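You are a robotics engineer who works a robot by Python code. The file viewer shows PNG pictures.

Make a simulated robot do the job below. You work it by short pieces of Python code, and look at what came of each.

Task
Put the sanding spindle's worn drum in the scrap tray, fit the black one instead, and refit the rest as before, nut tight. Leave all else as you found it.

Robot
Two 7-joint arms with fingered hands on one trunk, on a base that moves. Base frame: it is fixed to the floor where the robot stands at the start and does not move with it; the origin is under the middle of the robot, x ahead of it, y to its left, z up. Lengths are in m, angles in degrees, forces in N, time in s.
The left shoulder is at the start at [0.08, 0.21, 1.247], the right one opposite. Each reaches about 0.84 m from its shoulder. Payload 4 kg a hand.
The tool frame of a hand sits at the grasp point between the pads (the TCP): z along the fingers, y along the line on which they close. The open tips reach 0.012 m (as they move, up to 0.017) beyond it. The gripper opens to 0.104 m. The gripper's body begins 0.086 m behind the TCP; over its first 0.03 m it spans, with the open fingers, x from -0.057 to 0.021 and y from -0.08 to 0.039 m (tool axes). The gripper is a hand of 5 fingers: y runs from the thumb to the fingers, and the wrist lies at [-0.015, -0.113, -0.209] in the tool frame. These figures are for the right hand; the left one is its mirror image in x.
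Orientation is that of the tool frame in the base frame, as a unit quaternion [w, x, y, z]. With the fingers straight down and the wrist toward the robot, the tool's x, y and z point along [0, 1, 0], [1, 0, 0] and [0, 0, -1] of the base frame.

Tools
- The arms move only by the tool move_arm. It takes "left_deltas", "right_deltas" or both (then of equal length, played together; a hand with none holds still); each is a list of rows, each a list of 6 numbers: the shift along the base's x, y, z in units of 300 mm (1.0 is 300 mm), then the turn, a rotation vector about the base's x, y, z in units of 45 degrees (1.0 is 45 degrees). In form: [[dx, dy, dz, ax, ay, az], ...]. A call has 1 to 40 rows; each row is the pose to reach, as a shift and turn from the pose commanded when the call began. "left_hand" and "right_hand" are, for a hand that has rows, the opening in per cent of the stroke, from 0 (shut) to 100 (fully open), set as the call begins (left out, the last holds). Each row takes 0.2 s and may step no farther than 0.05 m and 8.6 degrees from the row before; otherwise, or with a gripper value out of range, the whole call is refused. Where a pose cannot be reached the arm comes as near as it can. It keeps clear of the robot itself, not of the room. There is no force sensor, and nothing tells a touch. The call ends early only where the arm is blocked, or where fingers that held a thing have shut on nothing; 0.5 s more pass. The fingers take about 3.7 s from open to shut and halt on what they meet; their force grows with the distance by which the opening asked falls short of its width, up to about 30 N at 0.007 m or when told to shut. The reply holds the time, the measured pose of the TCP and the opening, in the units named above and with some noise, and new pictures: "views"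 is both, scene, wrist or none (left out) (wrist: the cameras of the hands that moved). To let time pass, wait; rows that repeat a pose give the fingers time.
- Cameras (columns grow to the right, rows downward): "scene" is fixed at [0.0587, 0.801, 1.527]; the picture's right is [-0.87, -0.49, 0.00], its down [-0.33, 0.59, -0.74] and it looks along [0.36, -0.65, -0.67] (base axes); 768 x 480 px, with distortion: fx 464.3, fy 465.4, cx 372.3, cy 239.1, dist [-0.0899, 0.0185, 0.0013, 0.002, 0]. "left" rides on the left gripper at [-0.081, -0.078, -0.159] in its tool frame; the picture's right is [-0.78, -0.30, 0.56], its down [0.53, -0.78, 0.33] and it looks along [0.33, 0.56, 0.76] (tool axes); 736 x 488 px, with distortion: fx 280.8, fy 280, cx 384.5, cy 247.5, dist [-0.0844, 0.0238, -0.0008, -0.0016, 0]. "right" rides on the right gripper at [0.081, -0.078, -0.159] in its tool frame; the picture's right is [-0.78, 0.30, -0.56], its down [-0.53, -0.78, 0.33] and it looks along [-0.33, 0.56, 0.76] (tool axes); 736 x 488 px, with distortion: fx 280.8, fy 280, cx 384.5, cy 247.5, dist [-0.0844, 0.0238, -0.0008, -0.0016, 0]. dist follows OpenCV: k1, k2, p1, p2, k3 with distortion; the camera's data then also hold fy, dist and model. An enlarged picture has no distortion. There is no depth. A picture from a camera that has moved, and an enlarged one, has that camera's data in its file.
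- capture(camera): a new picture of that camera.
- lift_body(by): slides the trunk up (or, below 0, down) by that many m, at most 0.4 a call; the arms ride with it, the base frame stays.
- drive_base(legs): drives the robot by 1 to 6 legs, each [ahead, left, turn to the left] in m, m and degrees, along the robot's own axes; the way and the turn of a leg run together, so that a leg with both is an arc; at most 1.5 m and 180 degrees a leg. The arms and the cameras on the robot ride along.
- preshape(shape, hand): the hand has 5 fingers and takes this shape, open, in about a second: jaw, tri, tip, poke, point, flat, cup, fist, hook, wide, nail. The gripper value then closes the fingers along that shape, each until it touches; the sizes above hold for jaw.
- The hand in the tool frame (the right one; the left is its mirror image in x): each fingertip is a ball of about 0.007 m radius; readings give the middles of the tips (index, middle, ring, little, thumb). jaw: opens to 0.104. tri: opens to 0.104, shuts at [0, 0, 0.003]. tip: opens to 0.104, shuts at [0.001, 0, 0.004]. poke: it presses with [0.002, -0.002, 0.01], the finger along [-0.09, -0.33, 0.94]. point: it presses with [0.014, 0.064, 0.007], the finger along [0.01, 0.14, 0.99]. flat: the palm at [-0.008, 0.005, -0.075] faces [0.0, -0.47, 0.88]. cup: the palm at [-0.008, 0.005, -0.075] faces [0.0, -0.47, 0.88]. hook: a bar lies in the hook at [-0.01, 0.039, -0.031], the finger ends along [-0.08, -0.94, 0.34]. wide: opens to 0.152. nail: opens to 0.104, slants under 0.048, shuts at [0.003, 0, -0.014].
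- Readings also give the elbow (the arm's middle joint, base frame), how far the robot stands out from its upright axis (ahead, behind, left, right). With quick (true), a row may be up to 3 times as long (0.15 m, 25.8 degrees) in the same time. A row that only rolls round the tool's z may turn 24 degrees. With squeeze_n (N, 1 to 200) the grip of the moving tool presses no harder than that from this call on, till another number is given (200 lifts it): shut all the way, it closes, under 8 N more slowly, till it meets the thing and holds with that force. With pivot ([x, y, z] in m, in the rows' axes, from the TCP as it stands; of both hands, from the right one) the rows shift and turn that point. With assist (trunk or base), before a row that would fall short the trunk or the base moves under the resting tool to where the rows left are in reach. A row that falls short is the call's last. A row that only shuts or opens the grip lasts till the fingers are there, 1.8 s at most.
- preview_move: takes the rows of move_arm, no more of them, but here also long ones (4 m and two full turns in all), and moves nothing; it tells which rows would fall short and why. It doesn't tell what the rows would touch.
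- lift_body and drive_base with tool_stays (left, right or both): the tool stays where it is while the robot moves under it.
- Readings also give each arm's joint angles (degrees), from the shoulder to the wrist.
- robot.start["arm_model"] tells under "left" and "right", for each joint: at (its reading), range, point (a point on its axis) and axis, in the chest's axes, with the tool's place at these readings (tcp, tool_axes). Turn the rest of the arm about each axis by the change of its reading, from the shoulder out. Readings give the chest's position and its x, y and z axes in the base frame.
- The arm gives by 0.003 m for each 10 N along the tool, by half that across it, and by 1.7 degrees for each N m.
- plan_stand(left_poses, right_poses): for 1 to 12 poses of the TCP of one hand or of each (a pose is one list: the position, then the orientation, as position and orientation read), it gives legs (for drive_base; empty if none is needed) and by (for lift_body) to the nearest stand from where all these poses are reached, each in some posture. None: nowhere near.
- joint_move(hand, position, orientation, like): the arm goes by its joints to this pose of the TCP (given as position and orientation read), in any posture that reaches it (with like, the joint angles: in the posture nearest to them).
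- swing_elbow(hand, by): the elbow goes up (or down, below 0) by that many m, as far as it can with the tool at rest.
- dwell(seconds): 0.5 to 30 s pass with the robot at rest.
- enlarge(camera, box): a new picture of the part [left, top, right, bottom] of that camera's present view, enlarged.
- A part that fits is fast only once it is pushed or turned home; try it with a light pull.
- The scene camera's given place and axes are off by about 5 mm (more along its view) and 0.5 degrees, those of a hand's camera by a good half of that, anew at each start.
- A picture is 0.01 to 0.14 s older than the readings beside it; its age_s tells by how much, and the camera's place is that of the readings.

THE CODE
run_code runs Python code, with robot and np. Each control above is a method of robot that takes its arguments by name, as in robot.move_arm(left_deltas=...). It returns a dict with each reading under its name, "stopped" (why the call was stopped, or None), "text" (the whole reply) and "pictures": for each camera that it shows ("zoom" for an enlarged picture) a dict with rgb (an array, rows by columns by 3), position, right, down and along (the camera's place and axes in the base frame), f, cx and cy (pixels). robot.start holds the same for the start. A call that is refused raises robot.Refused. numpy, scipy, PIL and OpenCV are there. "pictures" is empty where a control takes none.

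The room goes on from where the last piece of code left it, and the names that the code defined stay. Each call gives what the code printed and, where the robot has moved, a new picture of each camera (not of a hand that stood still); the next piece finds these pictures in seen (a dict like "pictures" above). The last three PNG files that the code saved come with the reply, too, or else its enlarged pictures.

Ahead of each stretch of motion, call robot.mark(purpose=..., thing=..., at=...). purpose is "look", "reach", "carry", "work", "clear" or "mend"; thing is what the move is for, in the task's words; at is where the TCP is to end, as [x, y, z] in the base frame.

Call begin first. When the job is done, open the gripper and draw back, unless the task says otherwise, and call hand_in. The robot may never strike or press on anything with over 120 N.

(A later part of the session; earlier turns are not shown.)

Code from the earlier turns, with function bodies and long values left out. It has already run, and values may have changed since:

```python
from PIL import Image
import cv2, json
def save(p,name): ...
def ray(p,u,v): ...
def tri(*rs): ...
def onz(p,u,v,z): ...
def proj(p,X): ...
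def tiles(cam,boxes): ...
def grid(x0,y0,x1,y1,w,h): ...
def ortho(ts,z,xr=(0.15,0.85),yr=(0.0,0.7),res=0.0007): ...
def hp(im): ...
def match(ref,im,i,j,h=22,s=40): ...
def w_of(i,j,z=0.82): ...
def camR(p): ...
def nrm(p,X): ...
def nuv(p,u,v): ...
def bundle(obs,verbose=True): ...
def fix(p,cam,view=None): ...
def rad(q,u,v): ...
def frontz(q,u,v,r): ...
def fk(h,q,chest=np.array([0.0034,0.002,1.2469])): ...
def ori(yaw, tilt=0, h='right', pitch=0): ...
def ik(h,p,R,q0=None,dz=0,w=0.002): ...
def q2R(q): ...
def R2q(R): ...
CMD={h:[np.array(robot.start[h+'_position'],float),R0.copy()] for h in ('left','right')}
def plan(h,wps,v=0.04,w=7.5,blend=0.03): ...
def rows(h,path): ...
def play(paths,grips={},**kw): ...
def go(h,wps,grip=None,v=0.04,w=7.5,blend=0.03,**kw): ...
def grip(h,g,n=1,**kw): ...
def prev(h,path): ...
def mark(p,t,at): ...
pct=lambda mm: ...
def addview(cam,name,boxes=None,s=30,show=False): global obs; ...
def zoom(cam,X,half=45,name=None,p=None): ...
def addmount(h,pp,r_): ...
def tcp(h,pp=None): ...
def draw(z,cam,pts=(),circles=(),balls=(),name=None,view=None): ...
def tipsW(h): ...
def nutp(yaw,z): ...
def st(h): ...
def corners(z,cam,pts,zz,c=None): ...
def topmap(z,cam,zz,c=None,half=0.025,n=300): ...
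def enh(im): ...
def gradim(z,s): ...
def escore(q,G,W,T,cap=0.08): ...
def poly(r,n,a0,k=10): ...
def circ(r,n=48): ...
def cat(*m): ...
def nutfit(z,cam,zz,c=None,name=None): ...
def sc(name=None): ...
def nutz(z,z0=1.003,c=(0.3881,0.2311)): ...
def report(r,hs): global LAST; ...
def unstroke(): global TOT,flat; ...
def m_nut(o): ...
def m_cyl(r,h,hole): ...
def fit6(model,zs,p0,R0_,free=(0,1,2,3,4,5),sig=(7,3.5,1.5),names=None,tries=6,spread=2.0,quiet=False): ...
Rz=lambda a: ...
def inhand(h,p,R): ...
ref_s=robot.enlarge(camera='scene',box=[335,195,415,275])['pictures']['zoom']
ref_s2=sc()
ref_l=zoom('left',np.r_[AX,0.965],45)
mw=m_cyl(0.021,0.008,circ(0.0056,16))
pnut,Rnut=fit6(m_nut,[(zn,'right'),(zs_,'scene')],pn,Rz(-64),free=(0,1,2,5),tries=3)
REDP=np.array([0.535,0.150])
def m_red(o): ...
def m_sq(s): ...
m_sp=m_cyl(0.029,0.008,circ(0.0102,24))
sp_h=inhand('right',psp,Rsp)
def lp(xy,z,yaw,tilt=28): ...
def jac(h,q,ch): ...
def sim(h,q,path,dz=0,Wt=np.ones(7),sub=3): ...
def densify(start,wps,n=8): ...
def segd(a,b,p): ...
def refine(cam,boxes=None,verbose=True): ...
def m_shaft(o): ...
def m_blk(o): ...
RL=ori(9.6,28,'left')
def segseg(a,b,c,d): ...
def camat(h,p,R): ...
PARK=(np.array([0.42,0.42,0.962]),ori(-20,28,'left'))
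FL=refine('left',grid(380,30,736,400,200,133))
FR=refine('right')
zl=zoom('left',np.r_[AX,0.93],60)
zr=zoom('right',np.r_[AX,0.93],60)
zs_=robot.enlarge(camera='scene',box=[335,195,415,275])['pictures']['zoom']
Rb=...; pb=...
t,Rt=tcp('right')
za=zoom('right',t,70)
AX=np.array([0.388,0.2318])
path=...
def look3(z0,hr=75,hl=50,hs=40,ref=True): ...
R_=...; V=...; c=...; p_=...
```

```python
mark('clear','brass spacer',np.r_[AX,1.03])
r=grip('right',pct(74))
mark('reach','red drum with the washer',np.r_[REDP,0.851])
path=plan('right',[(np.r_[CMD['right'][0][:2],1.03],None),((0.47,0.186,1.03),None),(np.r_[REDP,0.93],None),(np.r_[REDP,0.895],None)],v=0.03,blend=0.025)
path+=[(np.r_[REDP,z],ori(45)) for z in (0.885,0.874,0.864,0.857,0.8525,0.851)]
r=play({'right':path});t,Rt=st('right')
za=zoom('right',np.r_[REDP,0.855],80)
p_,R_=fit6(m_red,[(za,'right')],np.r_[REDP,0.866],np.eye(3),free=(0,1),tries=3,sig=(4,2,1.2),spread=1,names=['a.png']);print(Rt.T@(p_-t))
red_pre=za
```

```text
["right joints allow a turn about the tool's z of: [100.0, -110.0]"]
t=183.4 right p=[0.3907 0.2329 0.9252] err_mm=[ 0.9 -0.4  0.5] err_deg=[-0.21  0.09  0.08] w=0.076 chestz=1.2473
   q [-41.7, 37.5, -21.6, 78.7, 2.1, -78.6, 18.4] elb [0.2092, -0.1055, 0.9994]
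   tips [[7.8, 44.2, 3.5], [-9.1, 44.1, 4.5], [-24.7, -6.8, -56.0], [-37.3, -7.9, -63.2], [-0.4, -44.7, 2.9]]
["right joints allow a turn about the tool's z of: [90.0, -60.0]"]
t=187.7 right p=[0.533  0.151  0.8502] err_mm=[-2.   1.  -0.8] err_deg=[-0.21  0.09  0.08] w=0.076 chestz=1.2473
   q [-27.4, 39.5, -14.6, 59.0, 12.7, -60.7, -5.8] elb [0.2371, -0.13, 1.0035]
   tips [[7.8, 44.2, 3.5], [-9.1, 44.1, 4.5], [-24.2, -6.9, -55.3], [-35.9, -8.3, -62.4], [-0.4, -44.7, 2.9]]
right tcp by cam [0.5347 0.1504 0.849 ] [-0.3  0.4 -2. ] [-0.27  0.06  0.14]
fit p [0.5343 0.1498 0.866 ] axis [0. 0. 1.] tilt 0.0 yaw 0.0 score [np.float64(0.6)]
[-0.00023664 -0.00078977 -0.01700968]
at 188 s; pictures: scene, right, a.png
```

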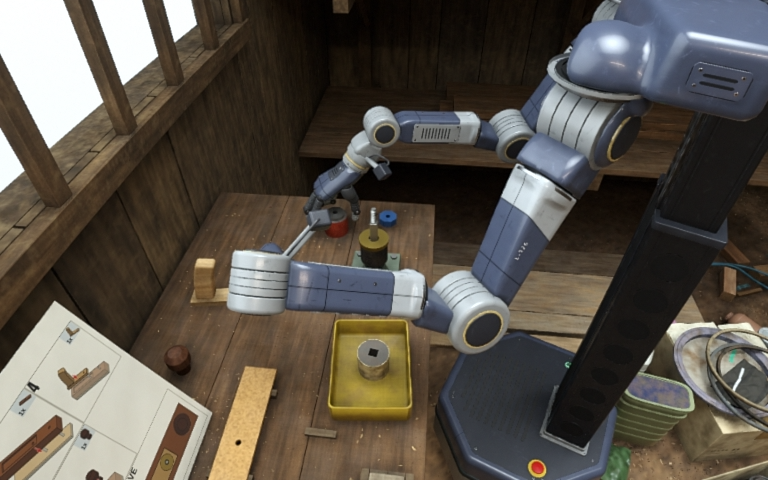

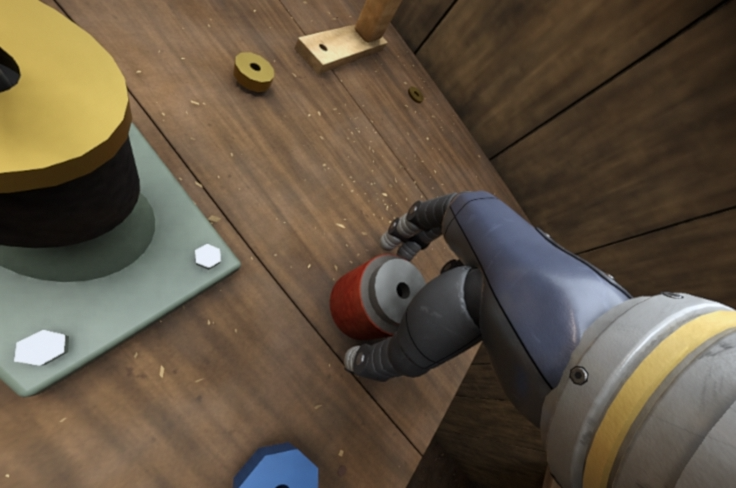

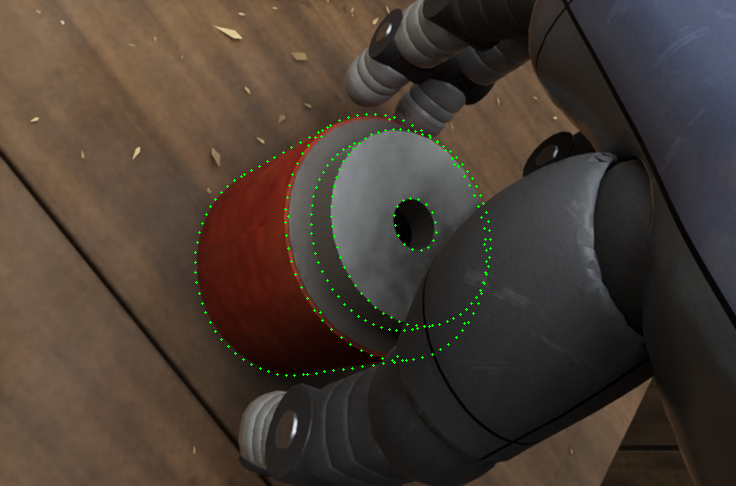

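```python
r=grip('right',pct(38),squeeze_n=12)
c=AX+[0.0012,0.001]
mark('carry','red drum with the washer',np.r_[c,0.956])
path=plan('right',[(np.r_[REDP,1.05],None),(np.r_[c,1.05],None)],v=0.027,blend=0.06)+[(np.r_[c,z],ori(45)) for z in (1.046,1.041,1.0375,1.036)]
r=play({'right':path});st('right')
def m_red2(o):
    W,T=m_cyl(0.0269,0.045,circ(0.0262,48))(o);return W,T
V=look3(1.03,80,62,42)
pr3,Rr3=fit6(m_red2,V,np.r_[AX,1.051],np.eye(3),free=(0,1,2,3,4),tries=4,sig=(5,2.5,1.2),spread=1,names=['a.png','b.png','c.png']);print('bottom',(pr3-0.045*Rr3[:,2]).round(4))
pw3,_=fit6(mw,V,pr3+[0,0,0.008],Rr3,free=(0,1,2),tries=3,sig=(3,1.2),spread=.5);print('washer off',((pw3-pr3-0.008*Rr3[:,2])*1000).round(2))
def unwrap(q,p,R,a0,span=50):
    a=np.radians(np.arange(a0-span,a0+span,0.25));h=np.arange(-0.004,-0.041,-0.0002);A,Hh=np.meshgrid(a,h)
    W=np.c_[0.027*np.cos(A.ravel()),0.027*np.sin(A.ravel()),Hh.ravel()]@R.T+p
    uv=proj(q,W).reshape(A.shape+(2,)).astype(np.float32);im=cv2.remap(q['rgb'],uv[...,0],uv[...,1],cv2.INTER_LINEAR)
    g=np.log(im[...,0].astype(np.float32)+5);return cv2.GaussianBlur(g,(0,0),2)-cv2.GaussianBlur(g,(0,0),14)
def dyaw(q0,p0,R0_,q1,p1,R1,a0,span=28):
    a=unwrap(q0,p0,R0_,a0,span)[12:-12];b=unwrap(q1,p1,R1,a0,span+15);M=cv2.matchTemplate(b,a,cv2.TM_CCOEFF_NORMED);i,j=np.unravel_index(M.argmax(),M.shape)
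    print('dyaw',j*0.25-15,'dz px',i-12,'ncc',M.max().round(2))
p0_,R0r=fit6(m_red2,[(ref_s,'scene'),(ref_l,'left')],np.r_[AX,0.9705],np.eye(3),free=(0,1,2),sig=(3,1.2),tries=3,spread=.5)
dyaw(fix(ref_s,'scene'),p0_,R0r,fix(V[2][0],'scene'),pr3,Rr3,125)
```

```text
["right joints allow a turn about the tool's z of: [90.0, -60.0]"]
t=189.2 right p=[0.5334 0.1509 0.8502] err_mm=[-1.6  0.9 -0.8] err_deg=[-0.21  0.09  0.08] w=0.045 chestz=1.2473
   q [-27.4, 39.5, -14.6, 59.0, 12.7, -60.7, -5.8] elb [0.2393, -0.1341, 1.002]
   tips [[9.1, 27.9, 3.9], [-9.0, 29.3, 4.0], [-25.3, -6.7, -60.6], [-36.3, -7.0, -67.3], [0.0, -33.5, 3.7]]
["right joints allow a turn about the tool's z of: [110.0, -120.0]"]
t=193.7 right p=[0.3883 0.2319 1.0363] err_mm=[-0.9 -0.9  0.3] err_deg=[-0.21  0.09  0.08] w=0.045 chestz=1.2473
   q [-43.0, 50.2, -19.6, 83.0, 5.5, -95.1, 18.0] elb [0.242, -0.0635, 1.0372]
   tips [[9.1, 27.9, 3.9], [-9.0, 29.3, 4.0], [-25.6, -4.7, -65.3], [-36.9, -6.1, -70.9], [0.2, -34.3, 2.6]]
right tcp by cam [0.3883 0.2321 1.0354] [-0.9 -0.7 -0.6] [-0.23  0.09  0.1 ]
fit p [0.3884 0.2307 1.0508] axis [0.003 0.014 1.   ] tilt 0.8 yaw -0.0 score [np.float64(0.58), np.float64(0.55), np.float64(0.8)]
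bottom [0.3883 0.2301 1.0058]
fit p [0.3886 0.2305 1.0585] axis [0.003 0.014 1.   ] tilt 0.8 yaw -0.0 score [np.float64(0.65), np.float64(0.45), np.float64(0.77)]
washer off [ 0.21 -0.3  -0.27]
fit p [0.3877 0.2321 0.9713] axis [0. 0. 1.] tilt 0.0 yaw 0.0 score [np.float64(0.8), np.float64(0.87)]
dyaw -0.5 dz px -2 ncc 0.92
at 194 s; pictures: scene, right, a.png, b.png, c.png
```

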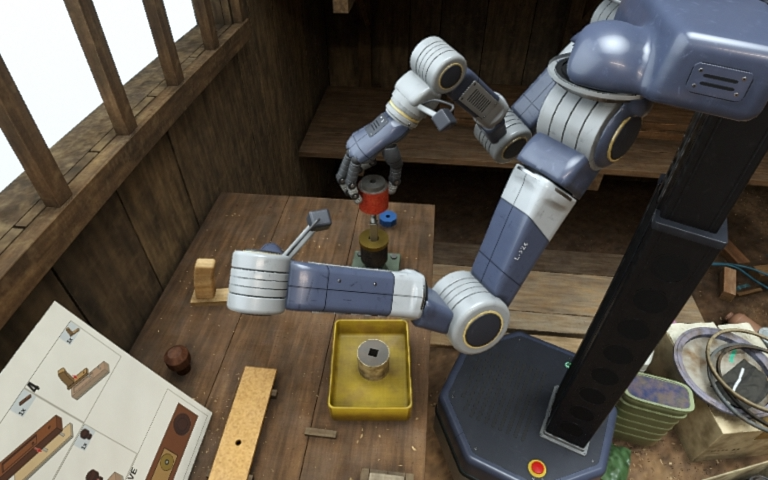

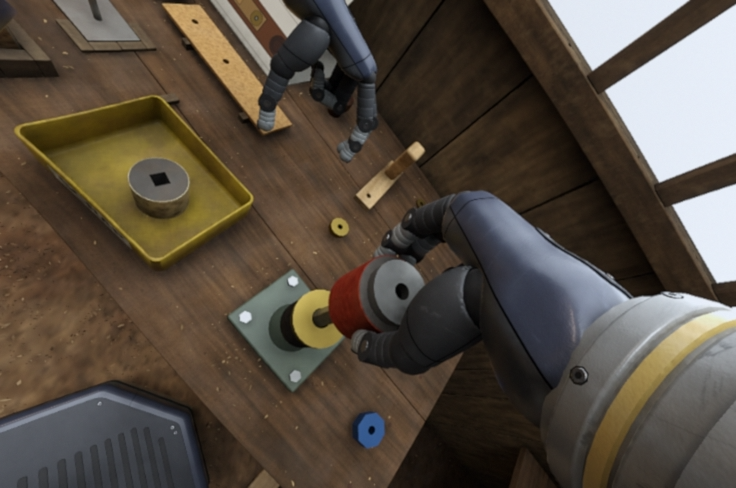

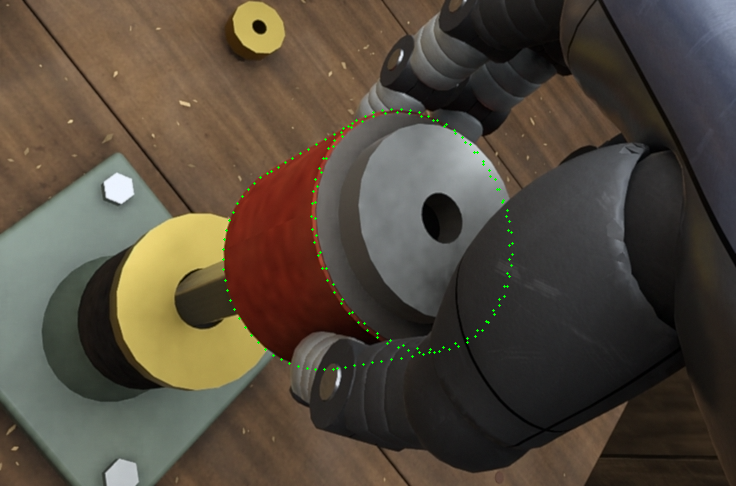

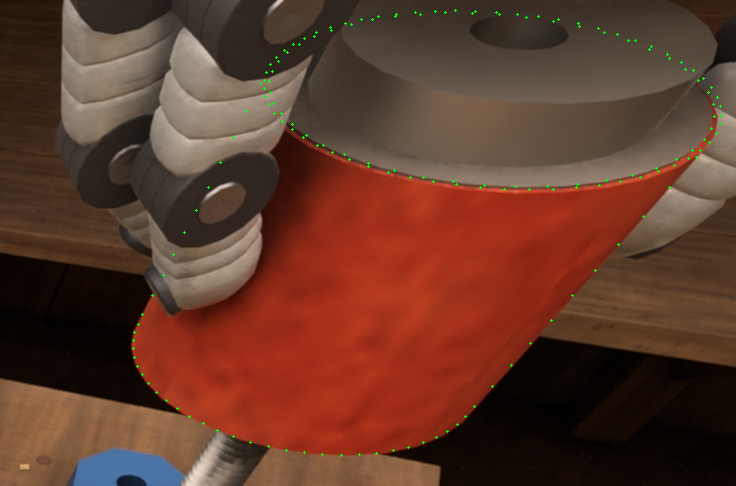

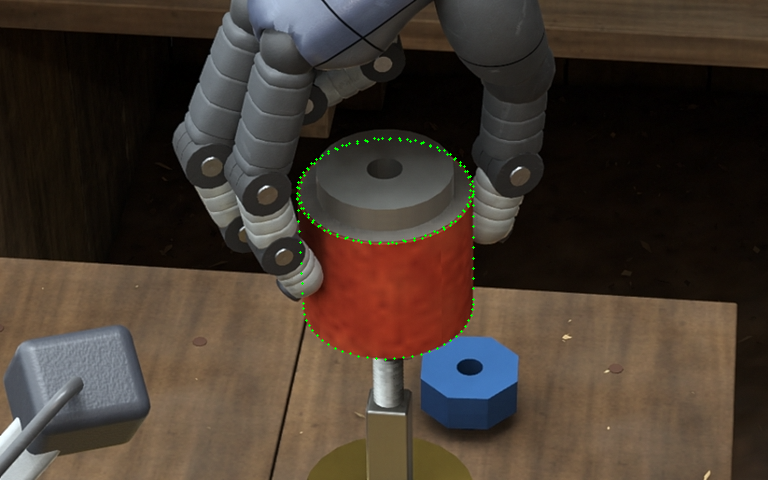

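```python
mark('work','red drum with the washer',np.r_[c,0.956])
RR_=ori(45.5);c=CMD['right'][0]+[-0.0002,0.0014,0]
r=play({'right':[(c+[0,0,-z],RR_) for z in (0.001,0.003,0.006,0.010,0.015,0.020,0.025,0.030,0.033,0.035)]});st('right')
def redlook(z0):
    global V;V=look3(z0-0.015,80,62,42)
    p,R=fit6(m_red2,V,np.r_[AX,z0],np.eye(3),free=(0,1,2,3,4),tries=4,sig=(5,2.5,1.2),spread=1,names=['a.png','b.png','c.png']);b=p-0.045*R[:,2];print('bottom',b.round(4))
    w,Rw=fit6(mw,V,p+[0,0,0.008],R,free=(0,1,2,3,4),tries=3,sig=(3,1.2),spread=.5);print('washer off',((w-p-0.008*R[:,2])*1000).round(2));return p,b,w
p_,b_,w_=redlook(1.016)
```

```text
["right joints allow a turn about the tool's z of: [110.0, -110.0]"]
t=196.0 right p=[0.3882 0.2341 1.0014] err_mm=[-0.8 -0.1  0.4] err_deg=[-0.32  0.13  0.09] w=0.0446 chestz=1.2473
   q [-42.6, 45.8, -20.4, 82.3, 4.7, -90.2, 17.7] elb [0.2337, -0.0776, 1.0235]
   tips [[9.1, 27.9, 3.9], [-9.0, 29.3, 4.0], [-25.3, -3.6, -67.1], [-36.9, -6.1, -70.9], [0.2, -34.3, 2.6]]
right tcp by cam [0.3885 0.2329 1.0001] [-0.5 -1.3 -0.9] [-0.33  0.16  0.16]
fit p [0.3877 0.2319 1.016 ] axis [0.008 0.018 1.   ] tilt 1.1 yaw -0.0 score [np.float64(0.58), np.float64(0.53), np.float64(0.79)]
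bottom [0.3874 0.2311 0.971 ]
fit p [0.388  0.2317 1.0233] axis [0.012 0.001 1.   ] tilt 0.7 yaw 0.0 score [np.float64(0.64), np.float64(0.58), np.float64(0.77)]
washer off [ 0.19 -0.32 -0.6 ]
at 196 s; pictures: scene, right, a.png, b.png, c.png
```

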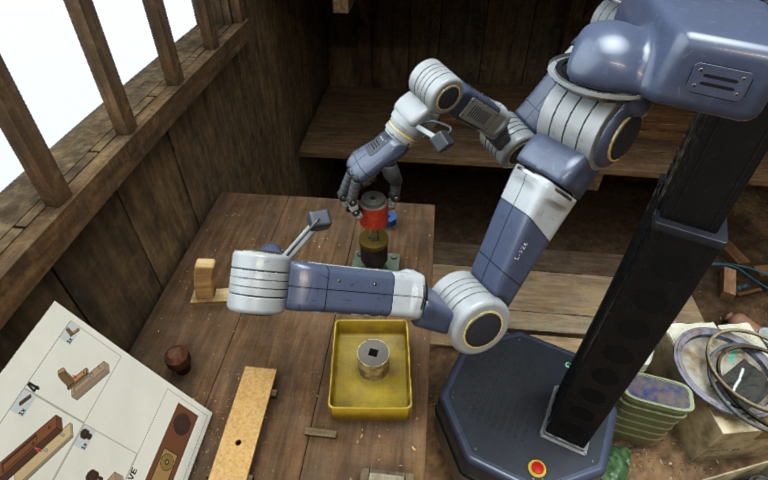

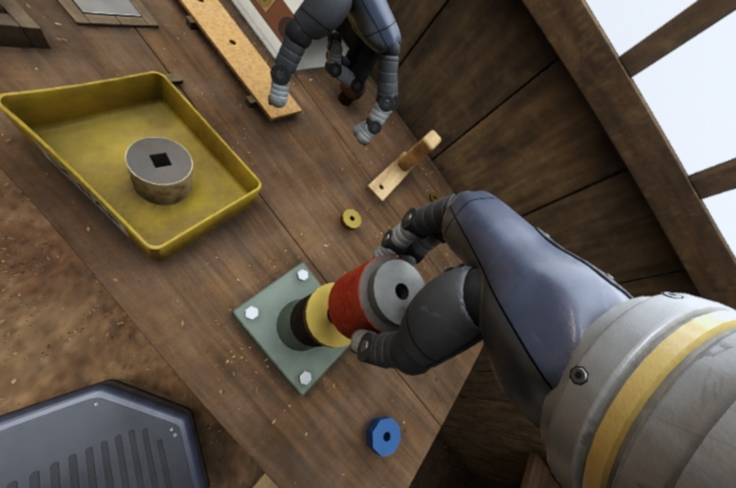

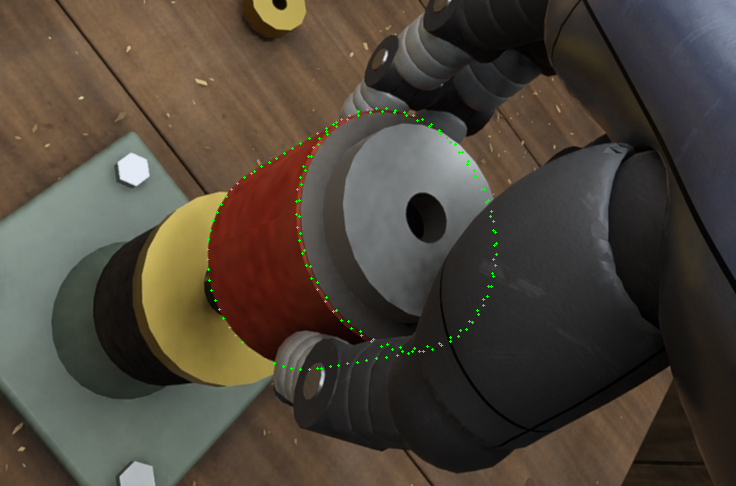

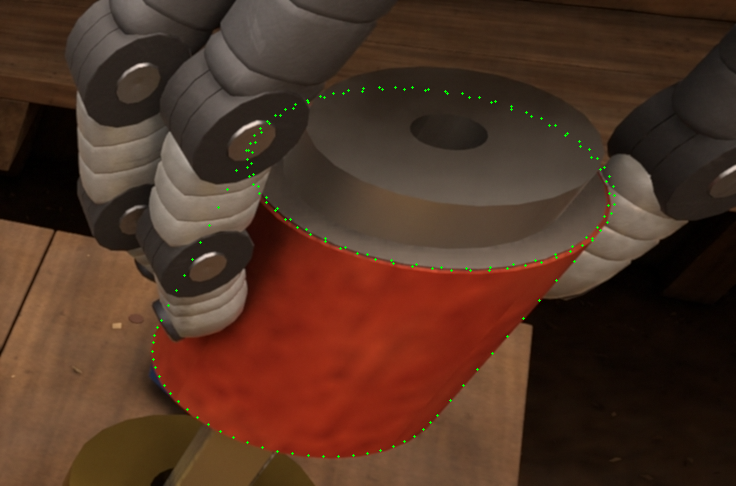

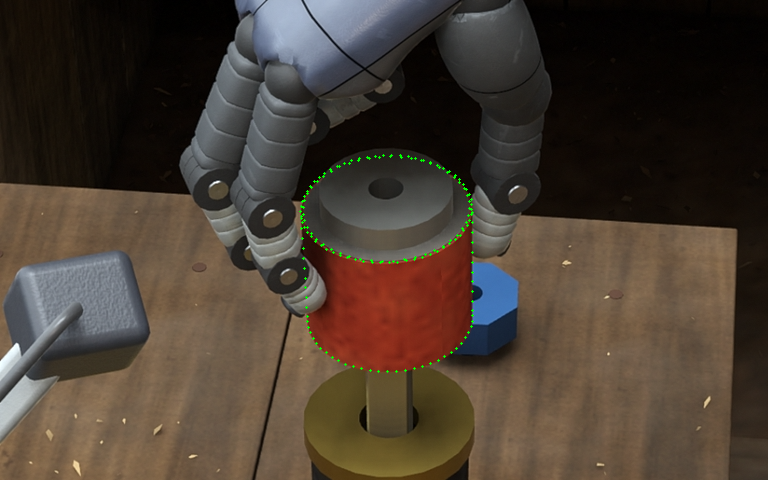

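```python
c=CMD['right'][0]+[0.0005,0.0005,0]
r=play({'right':[(c+[0,0,-z],RR_) for z in (0.001,0.0025,0.004,0.0055,0.007,0.0085,0.0095)]});st('right')
p_,b_,w_=redlook(1.007)
```

```text
["right joints allow a turn about the tool's z of: [110.0, -110.0]"]
t=197.7 right p=[0.3896 0.2356 0.9954] err_mm=[0.1 0.9 3.9] err_deg=[-0.21  0.09  0.09] w=0.0446 chestz=1.2474
   q [-42.6, 45.1, -20.5, 81.9, 4.5, -89.0, 17.8] elb [0.2349, -0.0806, 1.0222]
   tips [[9.1, 27.9, 3.9], [-9.0, 29.3, 4.0], [-25.3, -3.6, -67.1], [-36.9, -6.1, -70.9], [0.2, -34.3, 2.6]]
right tcp by cam [0.3879 0.2336 0.9947] [-1.6 -1.1  3.2] [-0.26  0.04  0.06]
fit p [0.3878 0.2331 1.0101] axis [-0.007  0.022  1.   ] tilt 1.3 yaw 0.0 score [np.float64(0.59), np.float64(0.54), np.float64(0.79)]
bottom [0.3881 0.2322 0.9651]
fit p [0.3878 0.2333 1.0178] axis [-0.001  0.016  1.   ] tilt 0.9 yaw 0.0 score [np.float64(0.65), np.float64(0.63), np.float64(0.78)]
washer off [ 0.06 -0.01 -0.26]
at 198 s; pictures: scene, right, a.png, b.png, c.png
```

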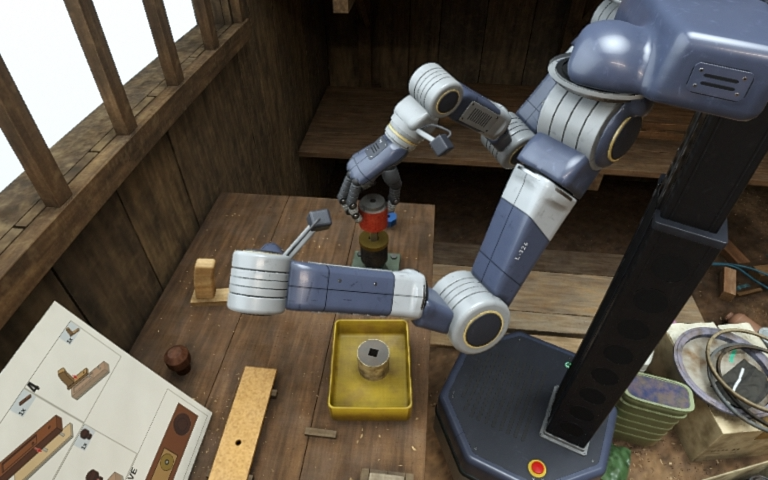

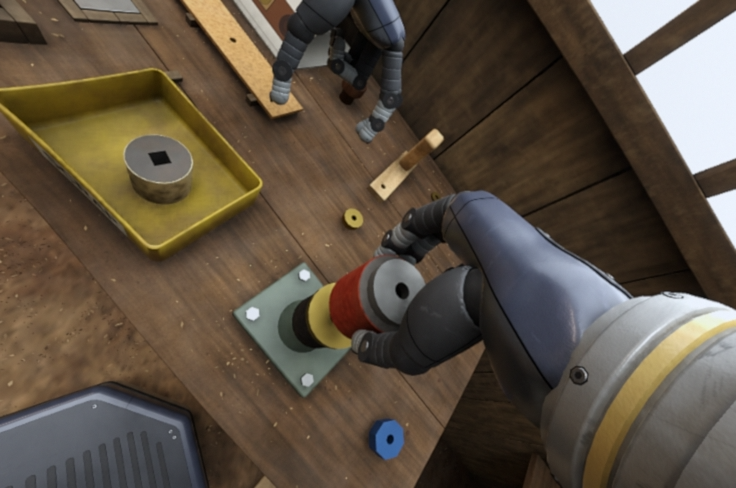

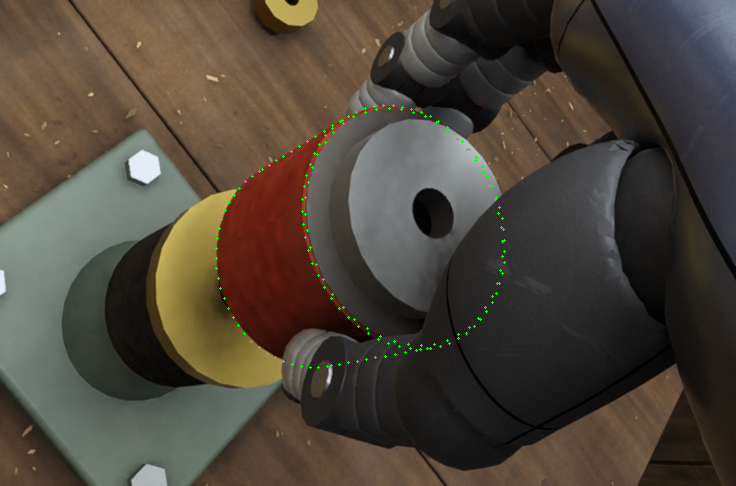

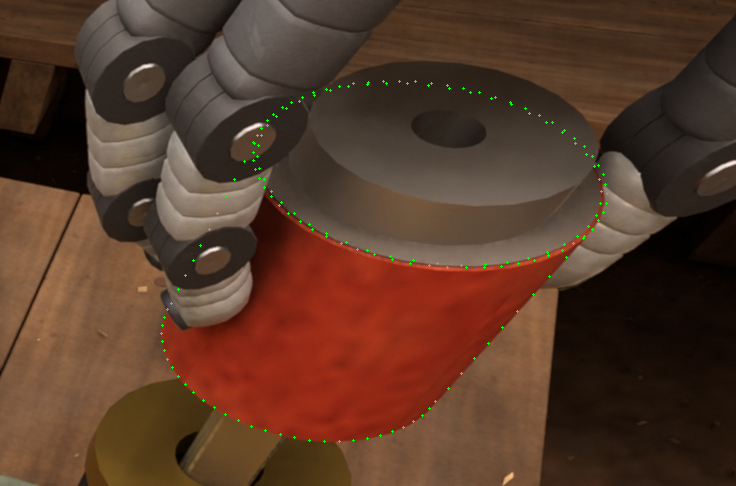

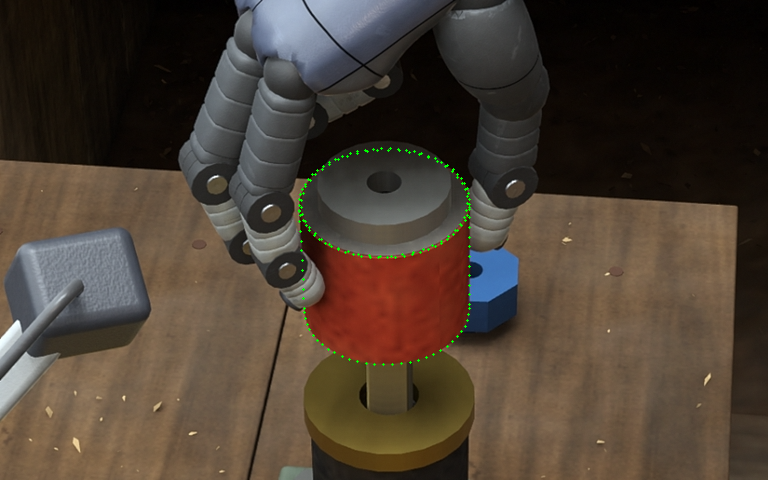

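```python
for h_ in (0.044,0.045,0.046):
    for fr in ((0,1,2),(0,1,2,3,4)):
        p,R=fit6(m_cyl(0.027,h_,circ(0.0262,48)),V,p_,np.eye(3),free=fr,tries=2,sig=(2.5,1.2),spread=.5);print(h_,'bottom',(p-h_*R[:,2]).round(4))
dyaw(fix(ref_s,'scene'),p0_,R0r,fix(V[2][0],'scene'),p,R,125)
```

```text
fit p [0.388  0.2329 1.0095] axis [0. 0. 1.] tilt 0.0 yaw 0.0 score [np.float64(0.54), np.float64(0.53), np.float64(0.77)]
0.044 bottom [0.388  0.2329 0.9655]
fit p [0.3879 0.2331 1.0097] axis [-0.008  0.013  1.   ] tilt 0.9 yaw 0.0 score [np.float64(0.59), np.float64(0.54), np.float64(0.78)]
0.044 bottom [0.3882 0.2325 0.9657]
fit p [0.3881 0.2327 1.0098] axis [0. 0. 1.] tilt 0.0 yaw 0.0 score [np.float64(0.55), np.float64(0.47), np.float64(0.76)]
0.045 bottom [0.3881 0.2327 0.9648]
fit p [0.3878 0.2331 1.0101] axis [-0.009  0.023  1.   ] tilt 1.4 yaw 0.0 score [np.float64(0.59), np.float64(0.54), np.float64(0.79)]
0.045 bottom [0.3882 0.2321 0.9651]
fit p [0.3881 0.2326 1.0108] axis [0. 0. 1.] tilt 0.0 yaw 0.0 score [np.float64(0.53), np.float64(0.38), np.float64(0.68)]
0.046 bottom [0.3881 0.2326 0.9648]
fit p [0.3877 0.2334 1.0108] axis [-0.017  0.04   0.999] tilt 2.5 yaw 0.0 score [np.float64(0.55), np.float64(0.53), np.float64(0.8)]
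0.046 bottom [0.3885 0.2316 0.9649]
dyaw 0.5 dz px -1 ncc 0.89
at 198 s; pictures: none, as the robot has not moved
```

```python
c=CMD['right'][0].copy();d=np.array([0,-0.0012,0])
r=play({'right':[(c+d*k+[0,0,z],RR_) for k,z in ((0.5,0.0035),(1,0.005),(1,0.004),(1,0.0025),(1,0.001),(1,-0.0005))]});st('right')
def m_red2(o): return m_cyl(0.027,0.0443,circ(0.0262,48))(o)
p_,b_,w_=redlook(1.007)
```

```text
["right joints allow a turn about the tool's z of: [110.0, -110.0]"]
t=199.2 right p=[0.3888 0.2337 0.9916] err_mm=[-0.7  0.2  0.6] err_deg=[-0.32  0.13  0.09] w=0.0446 chestz=1.2473
   q [-42.5, 44.7, -20.6, 81.9, 4.4, -88.7, 17.8] elb [0.2288, -0.0809, 1.021]
   tips [[9.1, 27.9, 3.9], [-9.0, 29.3, 4.0], [-25.3, -3.6, -67.1], [-36.9, -6.1, -70.9], [0.2, -34.3, 2.6]]
right tcp by cam [0.3894 0.2345 0.9907] [-0.1  1.  -0.3] [-0.31  0.12  0.07]
fit p [0.3885 0.2322 1.0054] axis [0.009 0.012 1.   ] tilt 0.9 yaw -0.0 score [np.float64(0.58), np.float64(0.56), np.float64(0.78)]
bottom [0.3881 0.2316 0.9604]
fit p [0.3885 0.2322 1.0135] axis [0.015 0.003 1.   ] tilt 0.9 yaw 0.0 score [np.float64(0.66), np.float64(0.63), np.float64(0.76)]
washer off [-0.03 -0.09  0.1 ]
at 199 s; pictures: scene, right, a.png, b.png, c.png
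```

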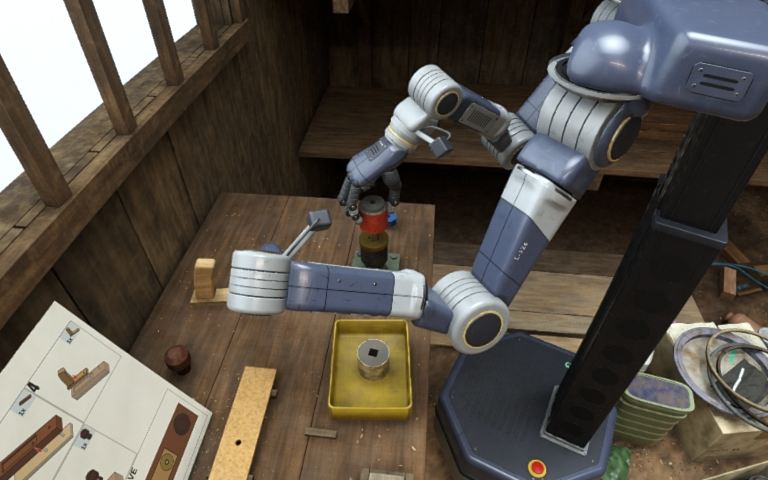

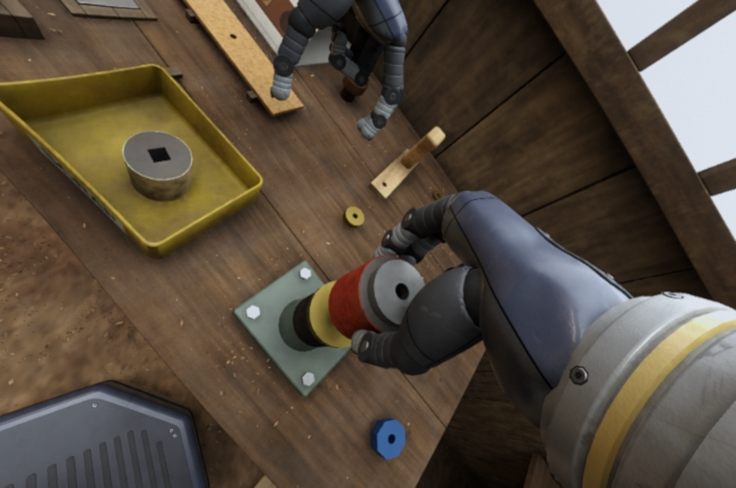

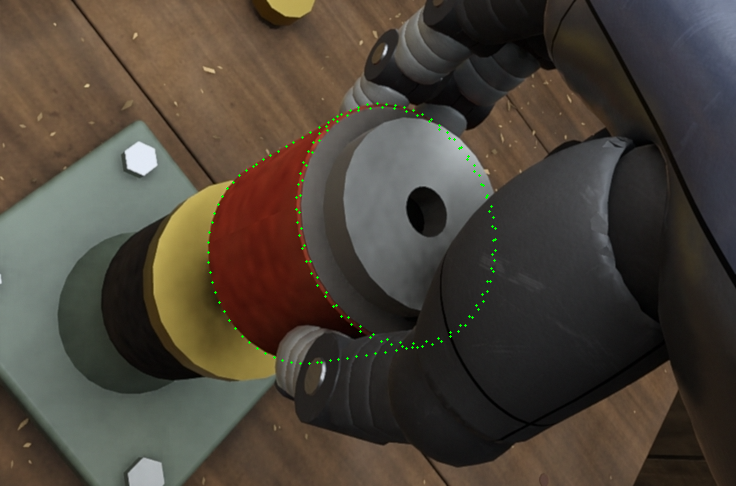

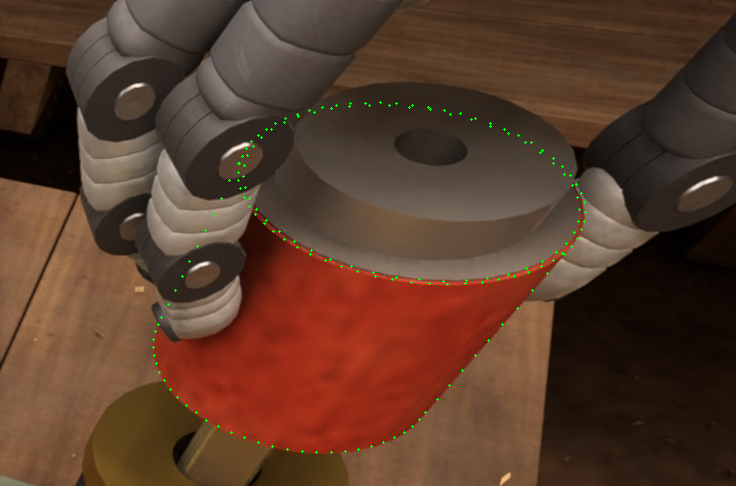

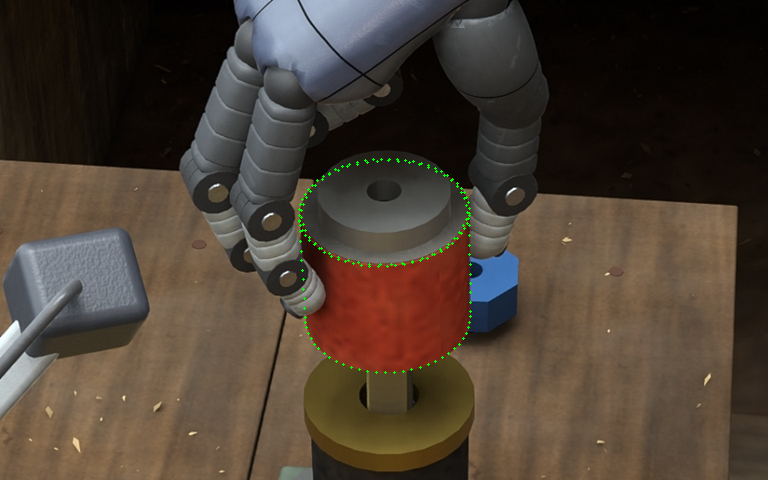

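```python
c=CMD['right'][0]+[-0.0005,-0.0007,0]
r=play({'right':[(c+[0,0,-z],RR_) for z in (0.001,0.003,0.005,0.0065,0.008,0.009,0.010)]});st('right')
p_,b_,w_=redlook(0.9955)
```

```text
["right joints allow a turn about the tool's z of: [110.0, -110.0]"]
t=200.8 right p=[0.3901 0.2348 0.9815] err_mm=[1.1 2.  0.5] err_deg=[-0.32  0.13  0.09] w=0.0448 chestz=1.2473
   q [-42.3, 43.6, -20.7, 81.6, 4.2, -87.3, 17.7] elb [0.2279, -0.0842, 1.017]
   tips [[8.3, 27.6, 4.0], [-9.3, 28.2, 4.5], [-25.3, -3.6, -67.1], [-36.9, -6.1, -70.9], [0.2, -34.3, 2.6]]
right tcp by cam [0.3889 0.234  0.9811] [-0.1  1.2  0.1] [-0.35  0.2   0.04]
fit p [0.3887 0.2313 0.9961] axis [ 0.01  -0.007  1.   ] tilt 0.7 yaw 0.0 score [np.float64(0.56), np.float64(0.58), np.float64(0.78)]
bottom [0.3883 0.2316 0.9511]
fit p [0.3886 0.2312 1.0043] axis [ 0.013 -0.005  1.   ] tilt 0.8 yaw 0.0 score [np.float64(0.62), np.float64(0.66), np.float64(0.76)]
washer off [-0.14 -0.02  0.18]
at 201 s; pictures: scene, right, a.png, b.png, c.png
```

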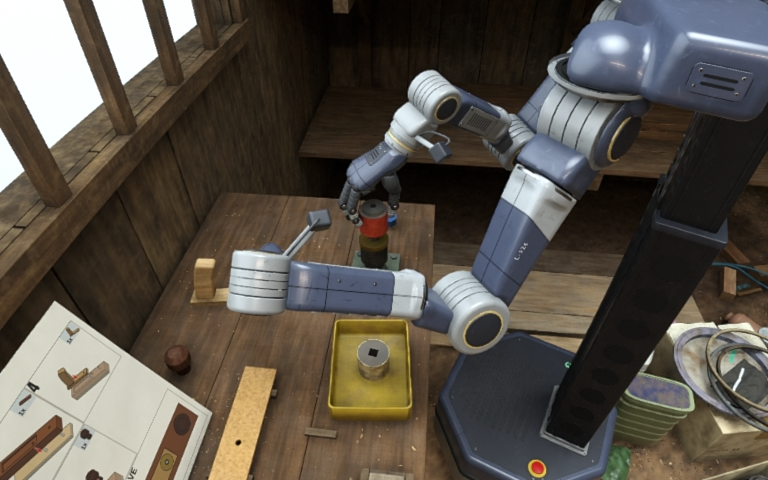

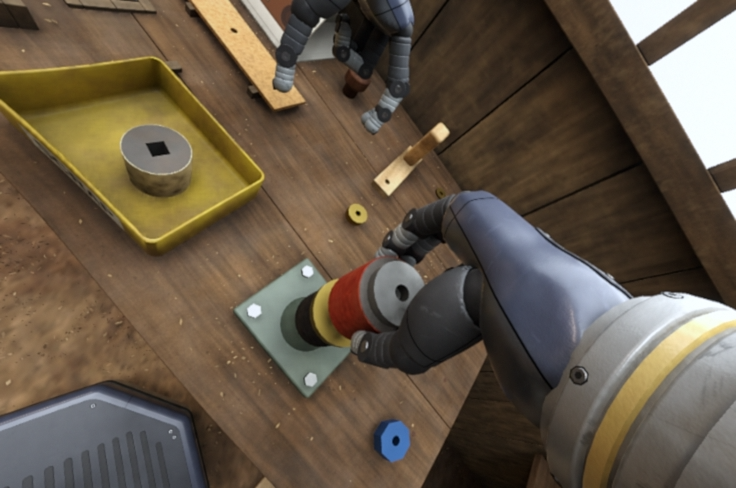

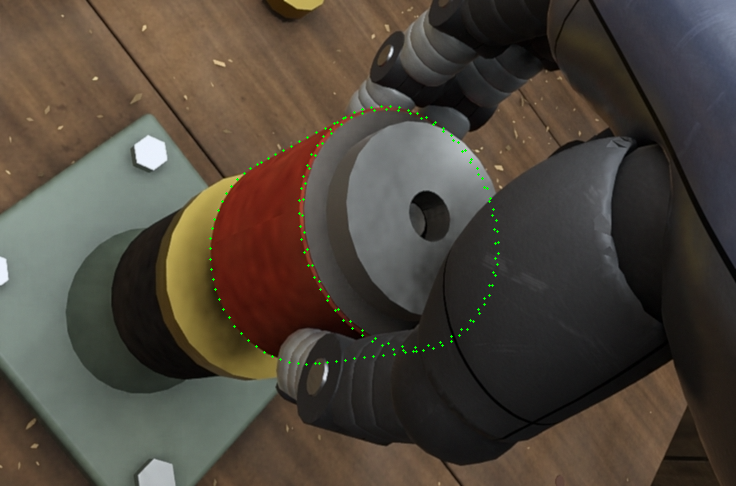

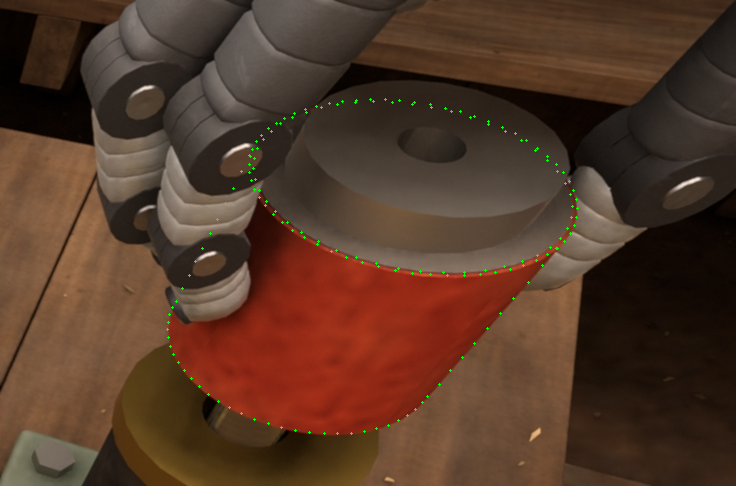

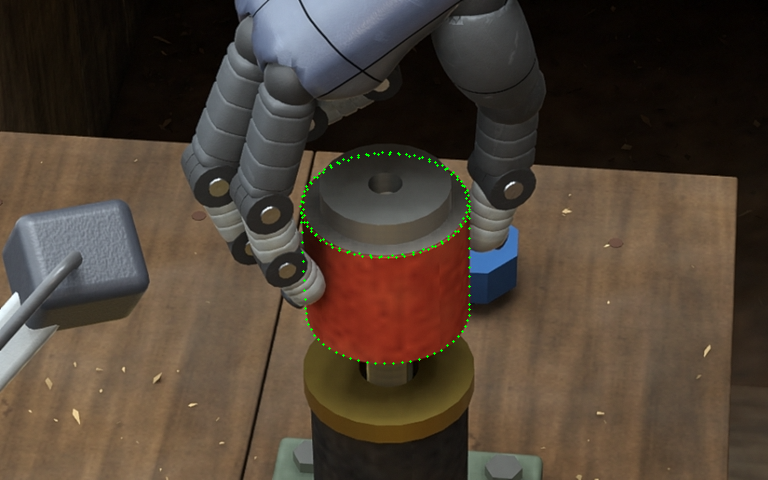

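```python
c=CMD['right'][0]+[-0.0005,0.0002,-0.0272]
r=go('right',[(c,None)],v=0.004);st('right')
p_,b_,w_=redlook(0.970)
```

```text
["right joints allow a turn about the tool's z of: [110.0, -110.0]"]
t=202.8 right p=[0.3895 0.2335 0.9564] err_mm=[1.  0.5 2.6] err_deg=[-0.32  0.13  0.09] w=0.0448 chestz=1.2473
   q [-42.0, 40.5, -21.2, 80.8, 3.3, -83.5, 17.9] elb [0.2193, -0.0962, 1.0042]
   tips [[8.3, 27.6, 4.0], [-9.3, 28.2, 4.5], [-25.3, -3.6, -67.1], [-36.9, -6.1, -70.9], [0.2, -34.3, 2.6]]
right tcp by cam [0.3877 0.233  0.9554] [-0.8  0.   1.6] [-0.31  0.11  0.1 ]
fit p [0.3876 0.2311 0.9704] axis [-0.004  0.009  1.   ] tilt 0.6 yaw 0.0 score [np.float64(0.6), np.float64(0.6), np.float64(0.82)]
bottom [0.3878 0.2307 0.9254]
fit p [0.3875 0.2313 0.9784] axis [-0.001  0.001  1.   ] tilt 0.1 yaw -0.0 score [np.float64(0.58), np.float64(0.65), np.float64(0.76)]
washer off [-0.15  0.11  0.09]
at 203 s; pictures: scene, right, a.png, b.png, c.png
```

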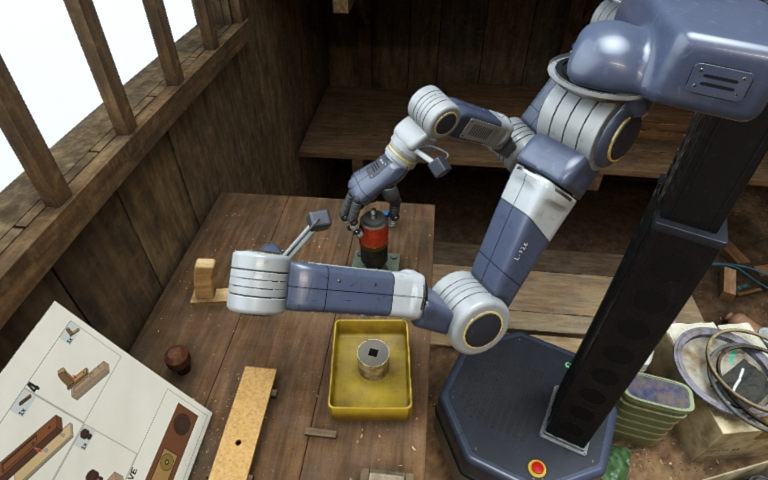

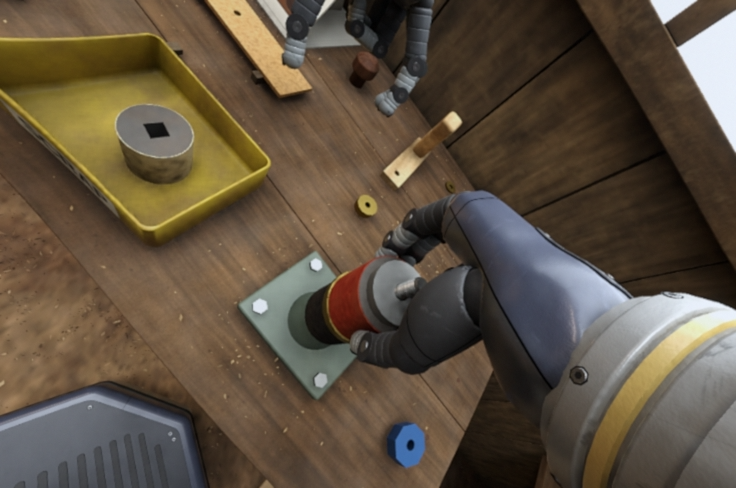

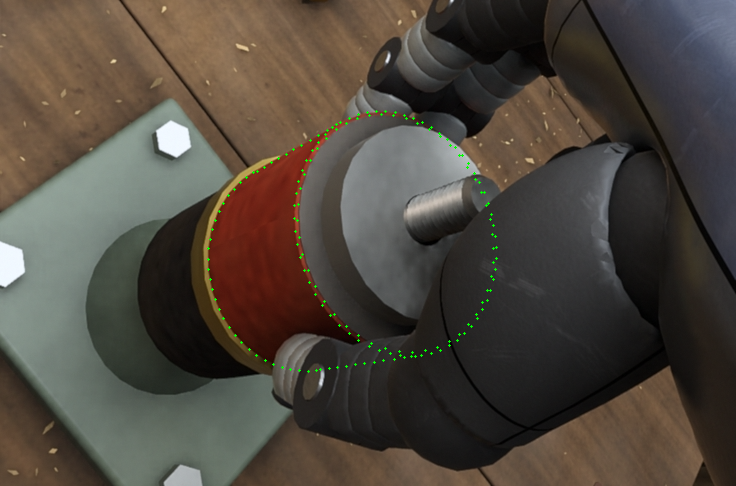

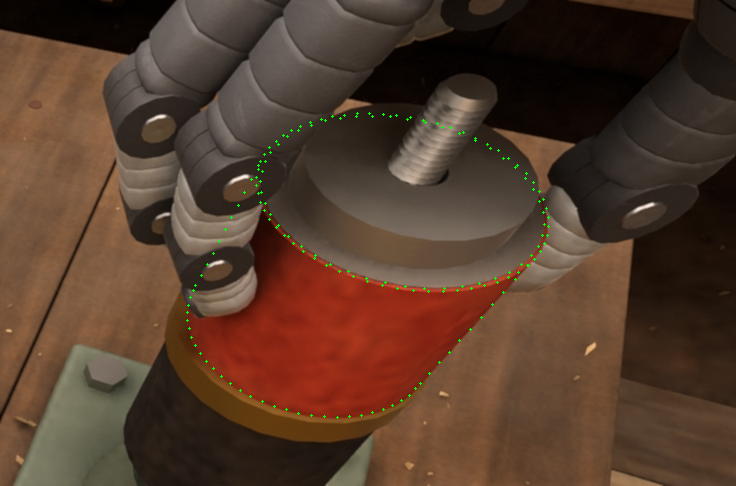

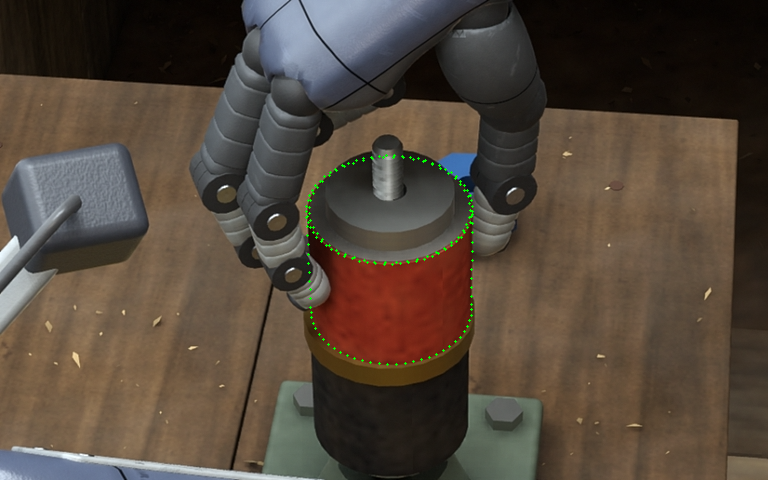

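```python
mark('clear','red drum with the washer',np.r_[AX,1.03])
r=grip('right',pct(70))
NP=np.array([0.4402,0.0752])+[0.001,0.001];RN=ori(71)
mark('reach','nut',np.r_[NP,0.8418])
path=plan('right',[(np.r_[CMD['right'][0][:2],1.03],None),((0.425,0.12,1.03),ori(62)),(np.r_[NP,0.93],RN),(np.r_[NP,0.885],RN)],v=0.03,blend=0.025)
path+=[(np.r_[NP,z],RN) for z in (0.875,0.864,0.854,0.8475,0.8435,0.8418)]
r=play({'right':path});t,Rt=st('right')
za=zoom('right',np.r_[NP,0.84],70)
p_,R_=fit6(m_nut,[(za,'right')],pnut,Rnut,free=(0,1,2,5),tries=3,names=['a.png']);print(Rt.T@(p_-t))
s_now=sc('b.png')
Image.fromarray(np.hstack([ref_s2['rgb'][120:480,240:540],s_now['rgb'][120:480,240:540]])).save('b.png')
```

```text
["right joints allow a turn about the tool's z of: [110.0, -110.0]"]
t=204.3 right p=[0.3892 0.2327 0.9546] err_mm=[ 0.7 -0.3  0.8] err_deg=[-0.32  0.13  0.09] w=0.0718 chestz=1.2473
   q [-42.0, 40.4, -21.2, 80.8, 3.3, -83.4, 17.8] elb [0.2165, -0.0975, 1.0037]
   tips [[9.2, 42.2, 4.1], [-9.6, 42.8, 3.9], [-24.8, -7.1, -58.1], [-36.3, -9.4, -62.1], [0.2, -43.2, 3.2]]
["right joints allow a turn about the tool's z of: [200.0, -120.0]"]
t=208.6 right p=[0.4392 0.0773 0.8422] err_mm=[-2.   1.1  0.4] err_deg=[-0.09  0.13 -0.23] w=0.0718 chestz=1.2483
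   q [-17.1, 22.0, -14.1, 82.4, 28.7, -74.8, -39.7] elb [0.1715, -0.1857, 0.9603]
   tips [[9.2, 42.2, 4.1], [-9.6, 42.8, 3.9], [-25.0, -7.3, -55.3], [-36.3, -9.4, -62.1], [0.2, -43.2, 3.2]]
right tcp by cam [0.4394 0.0765 0.8416] [-1.8  0.3 -0.2] [-0.12  0.09 -0.13]
fit p [0.4402 0.0741 0.844 ] axis [0. 0. 1.] tilt 0.0 yaw -64.2 score [np.float64(0.91)]
[-0.00147716 -0.00208444 -0.00232779]
at 209 s; pictures: scene, right, a.png, b.png
```

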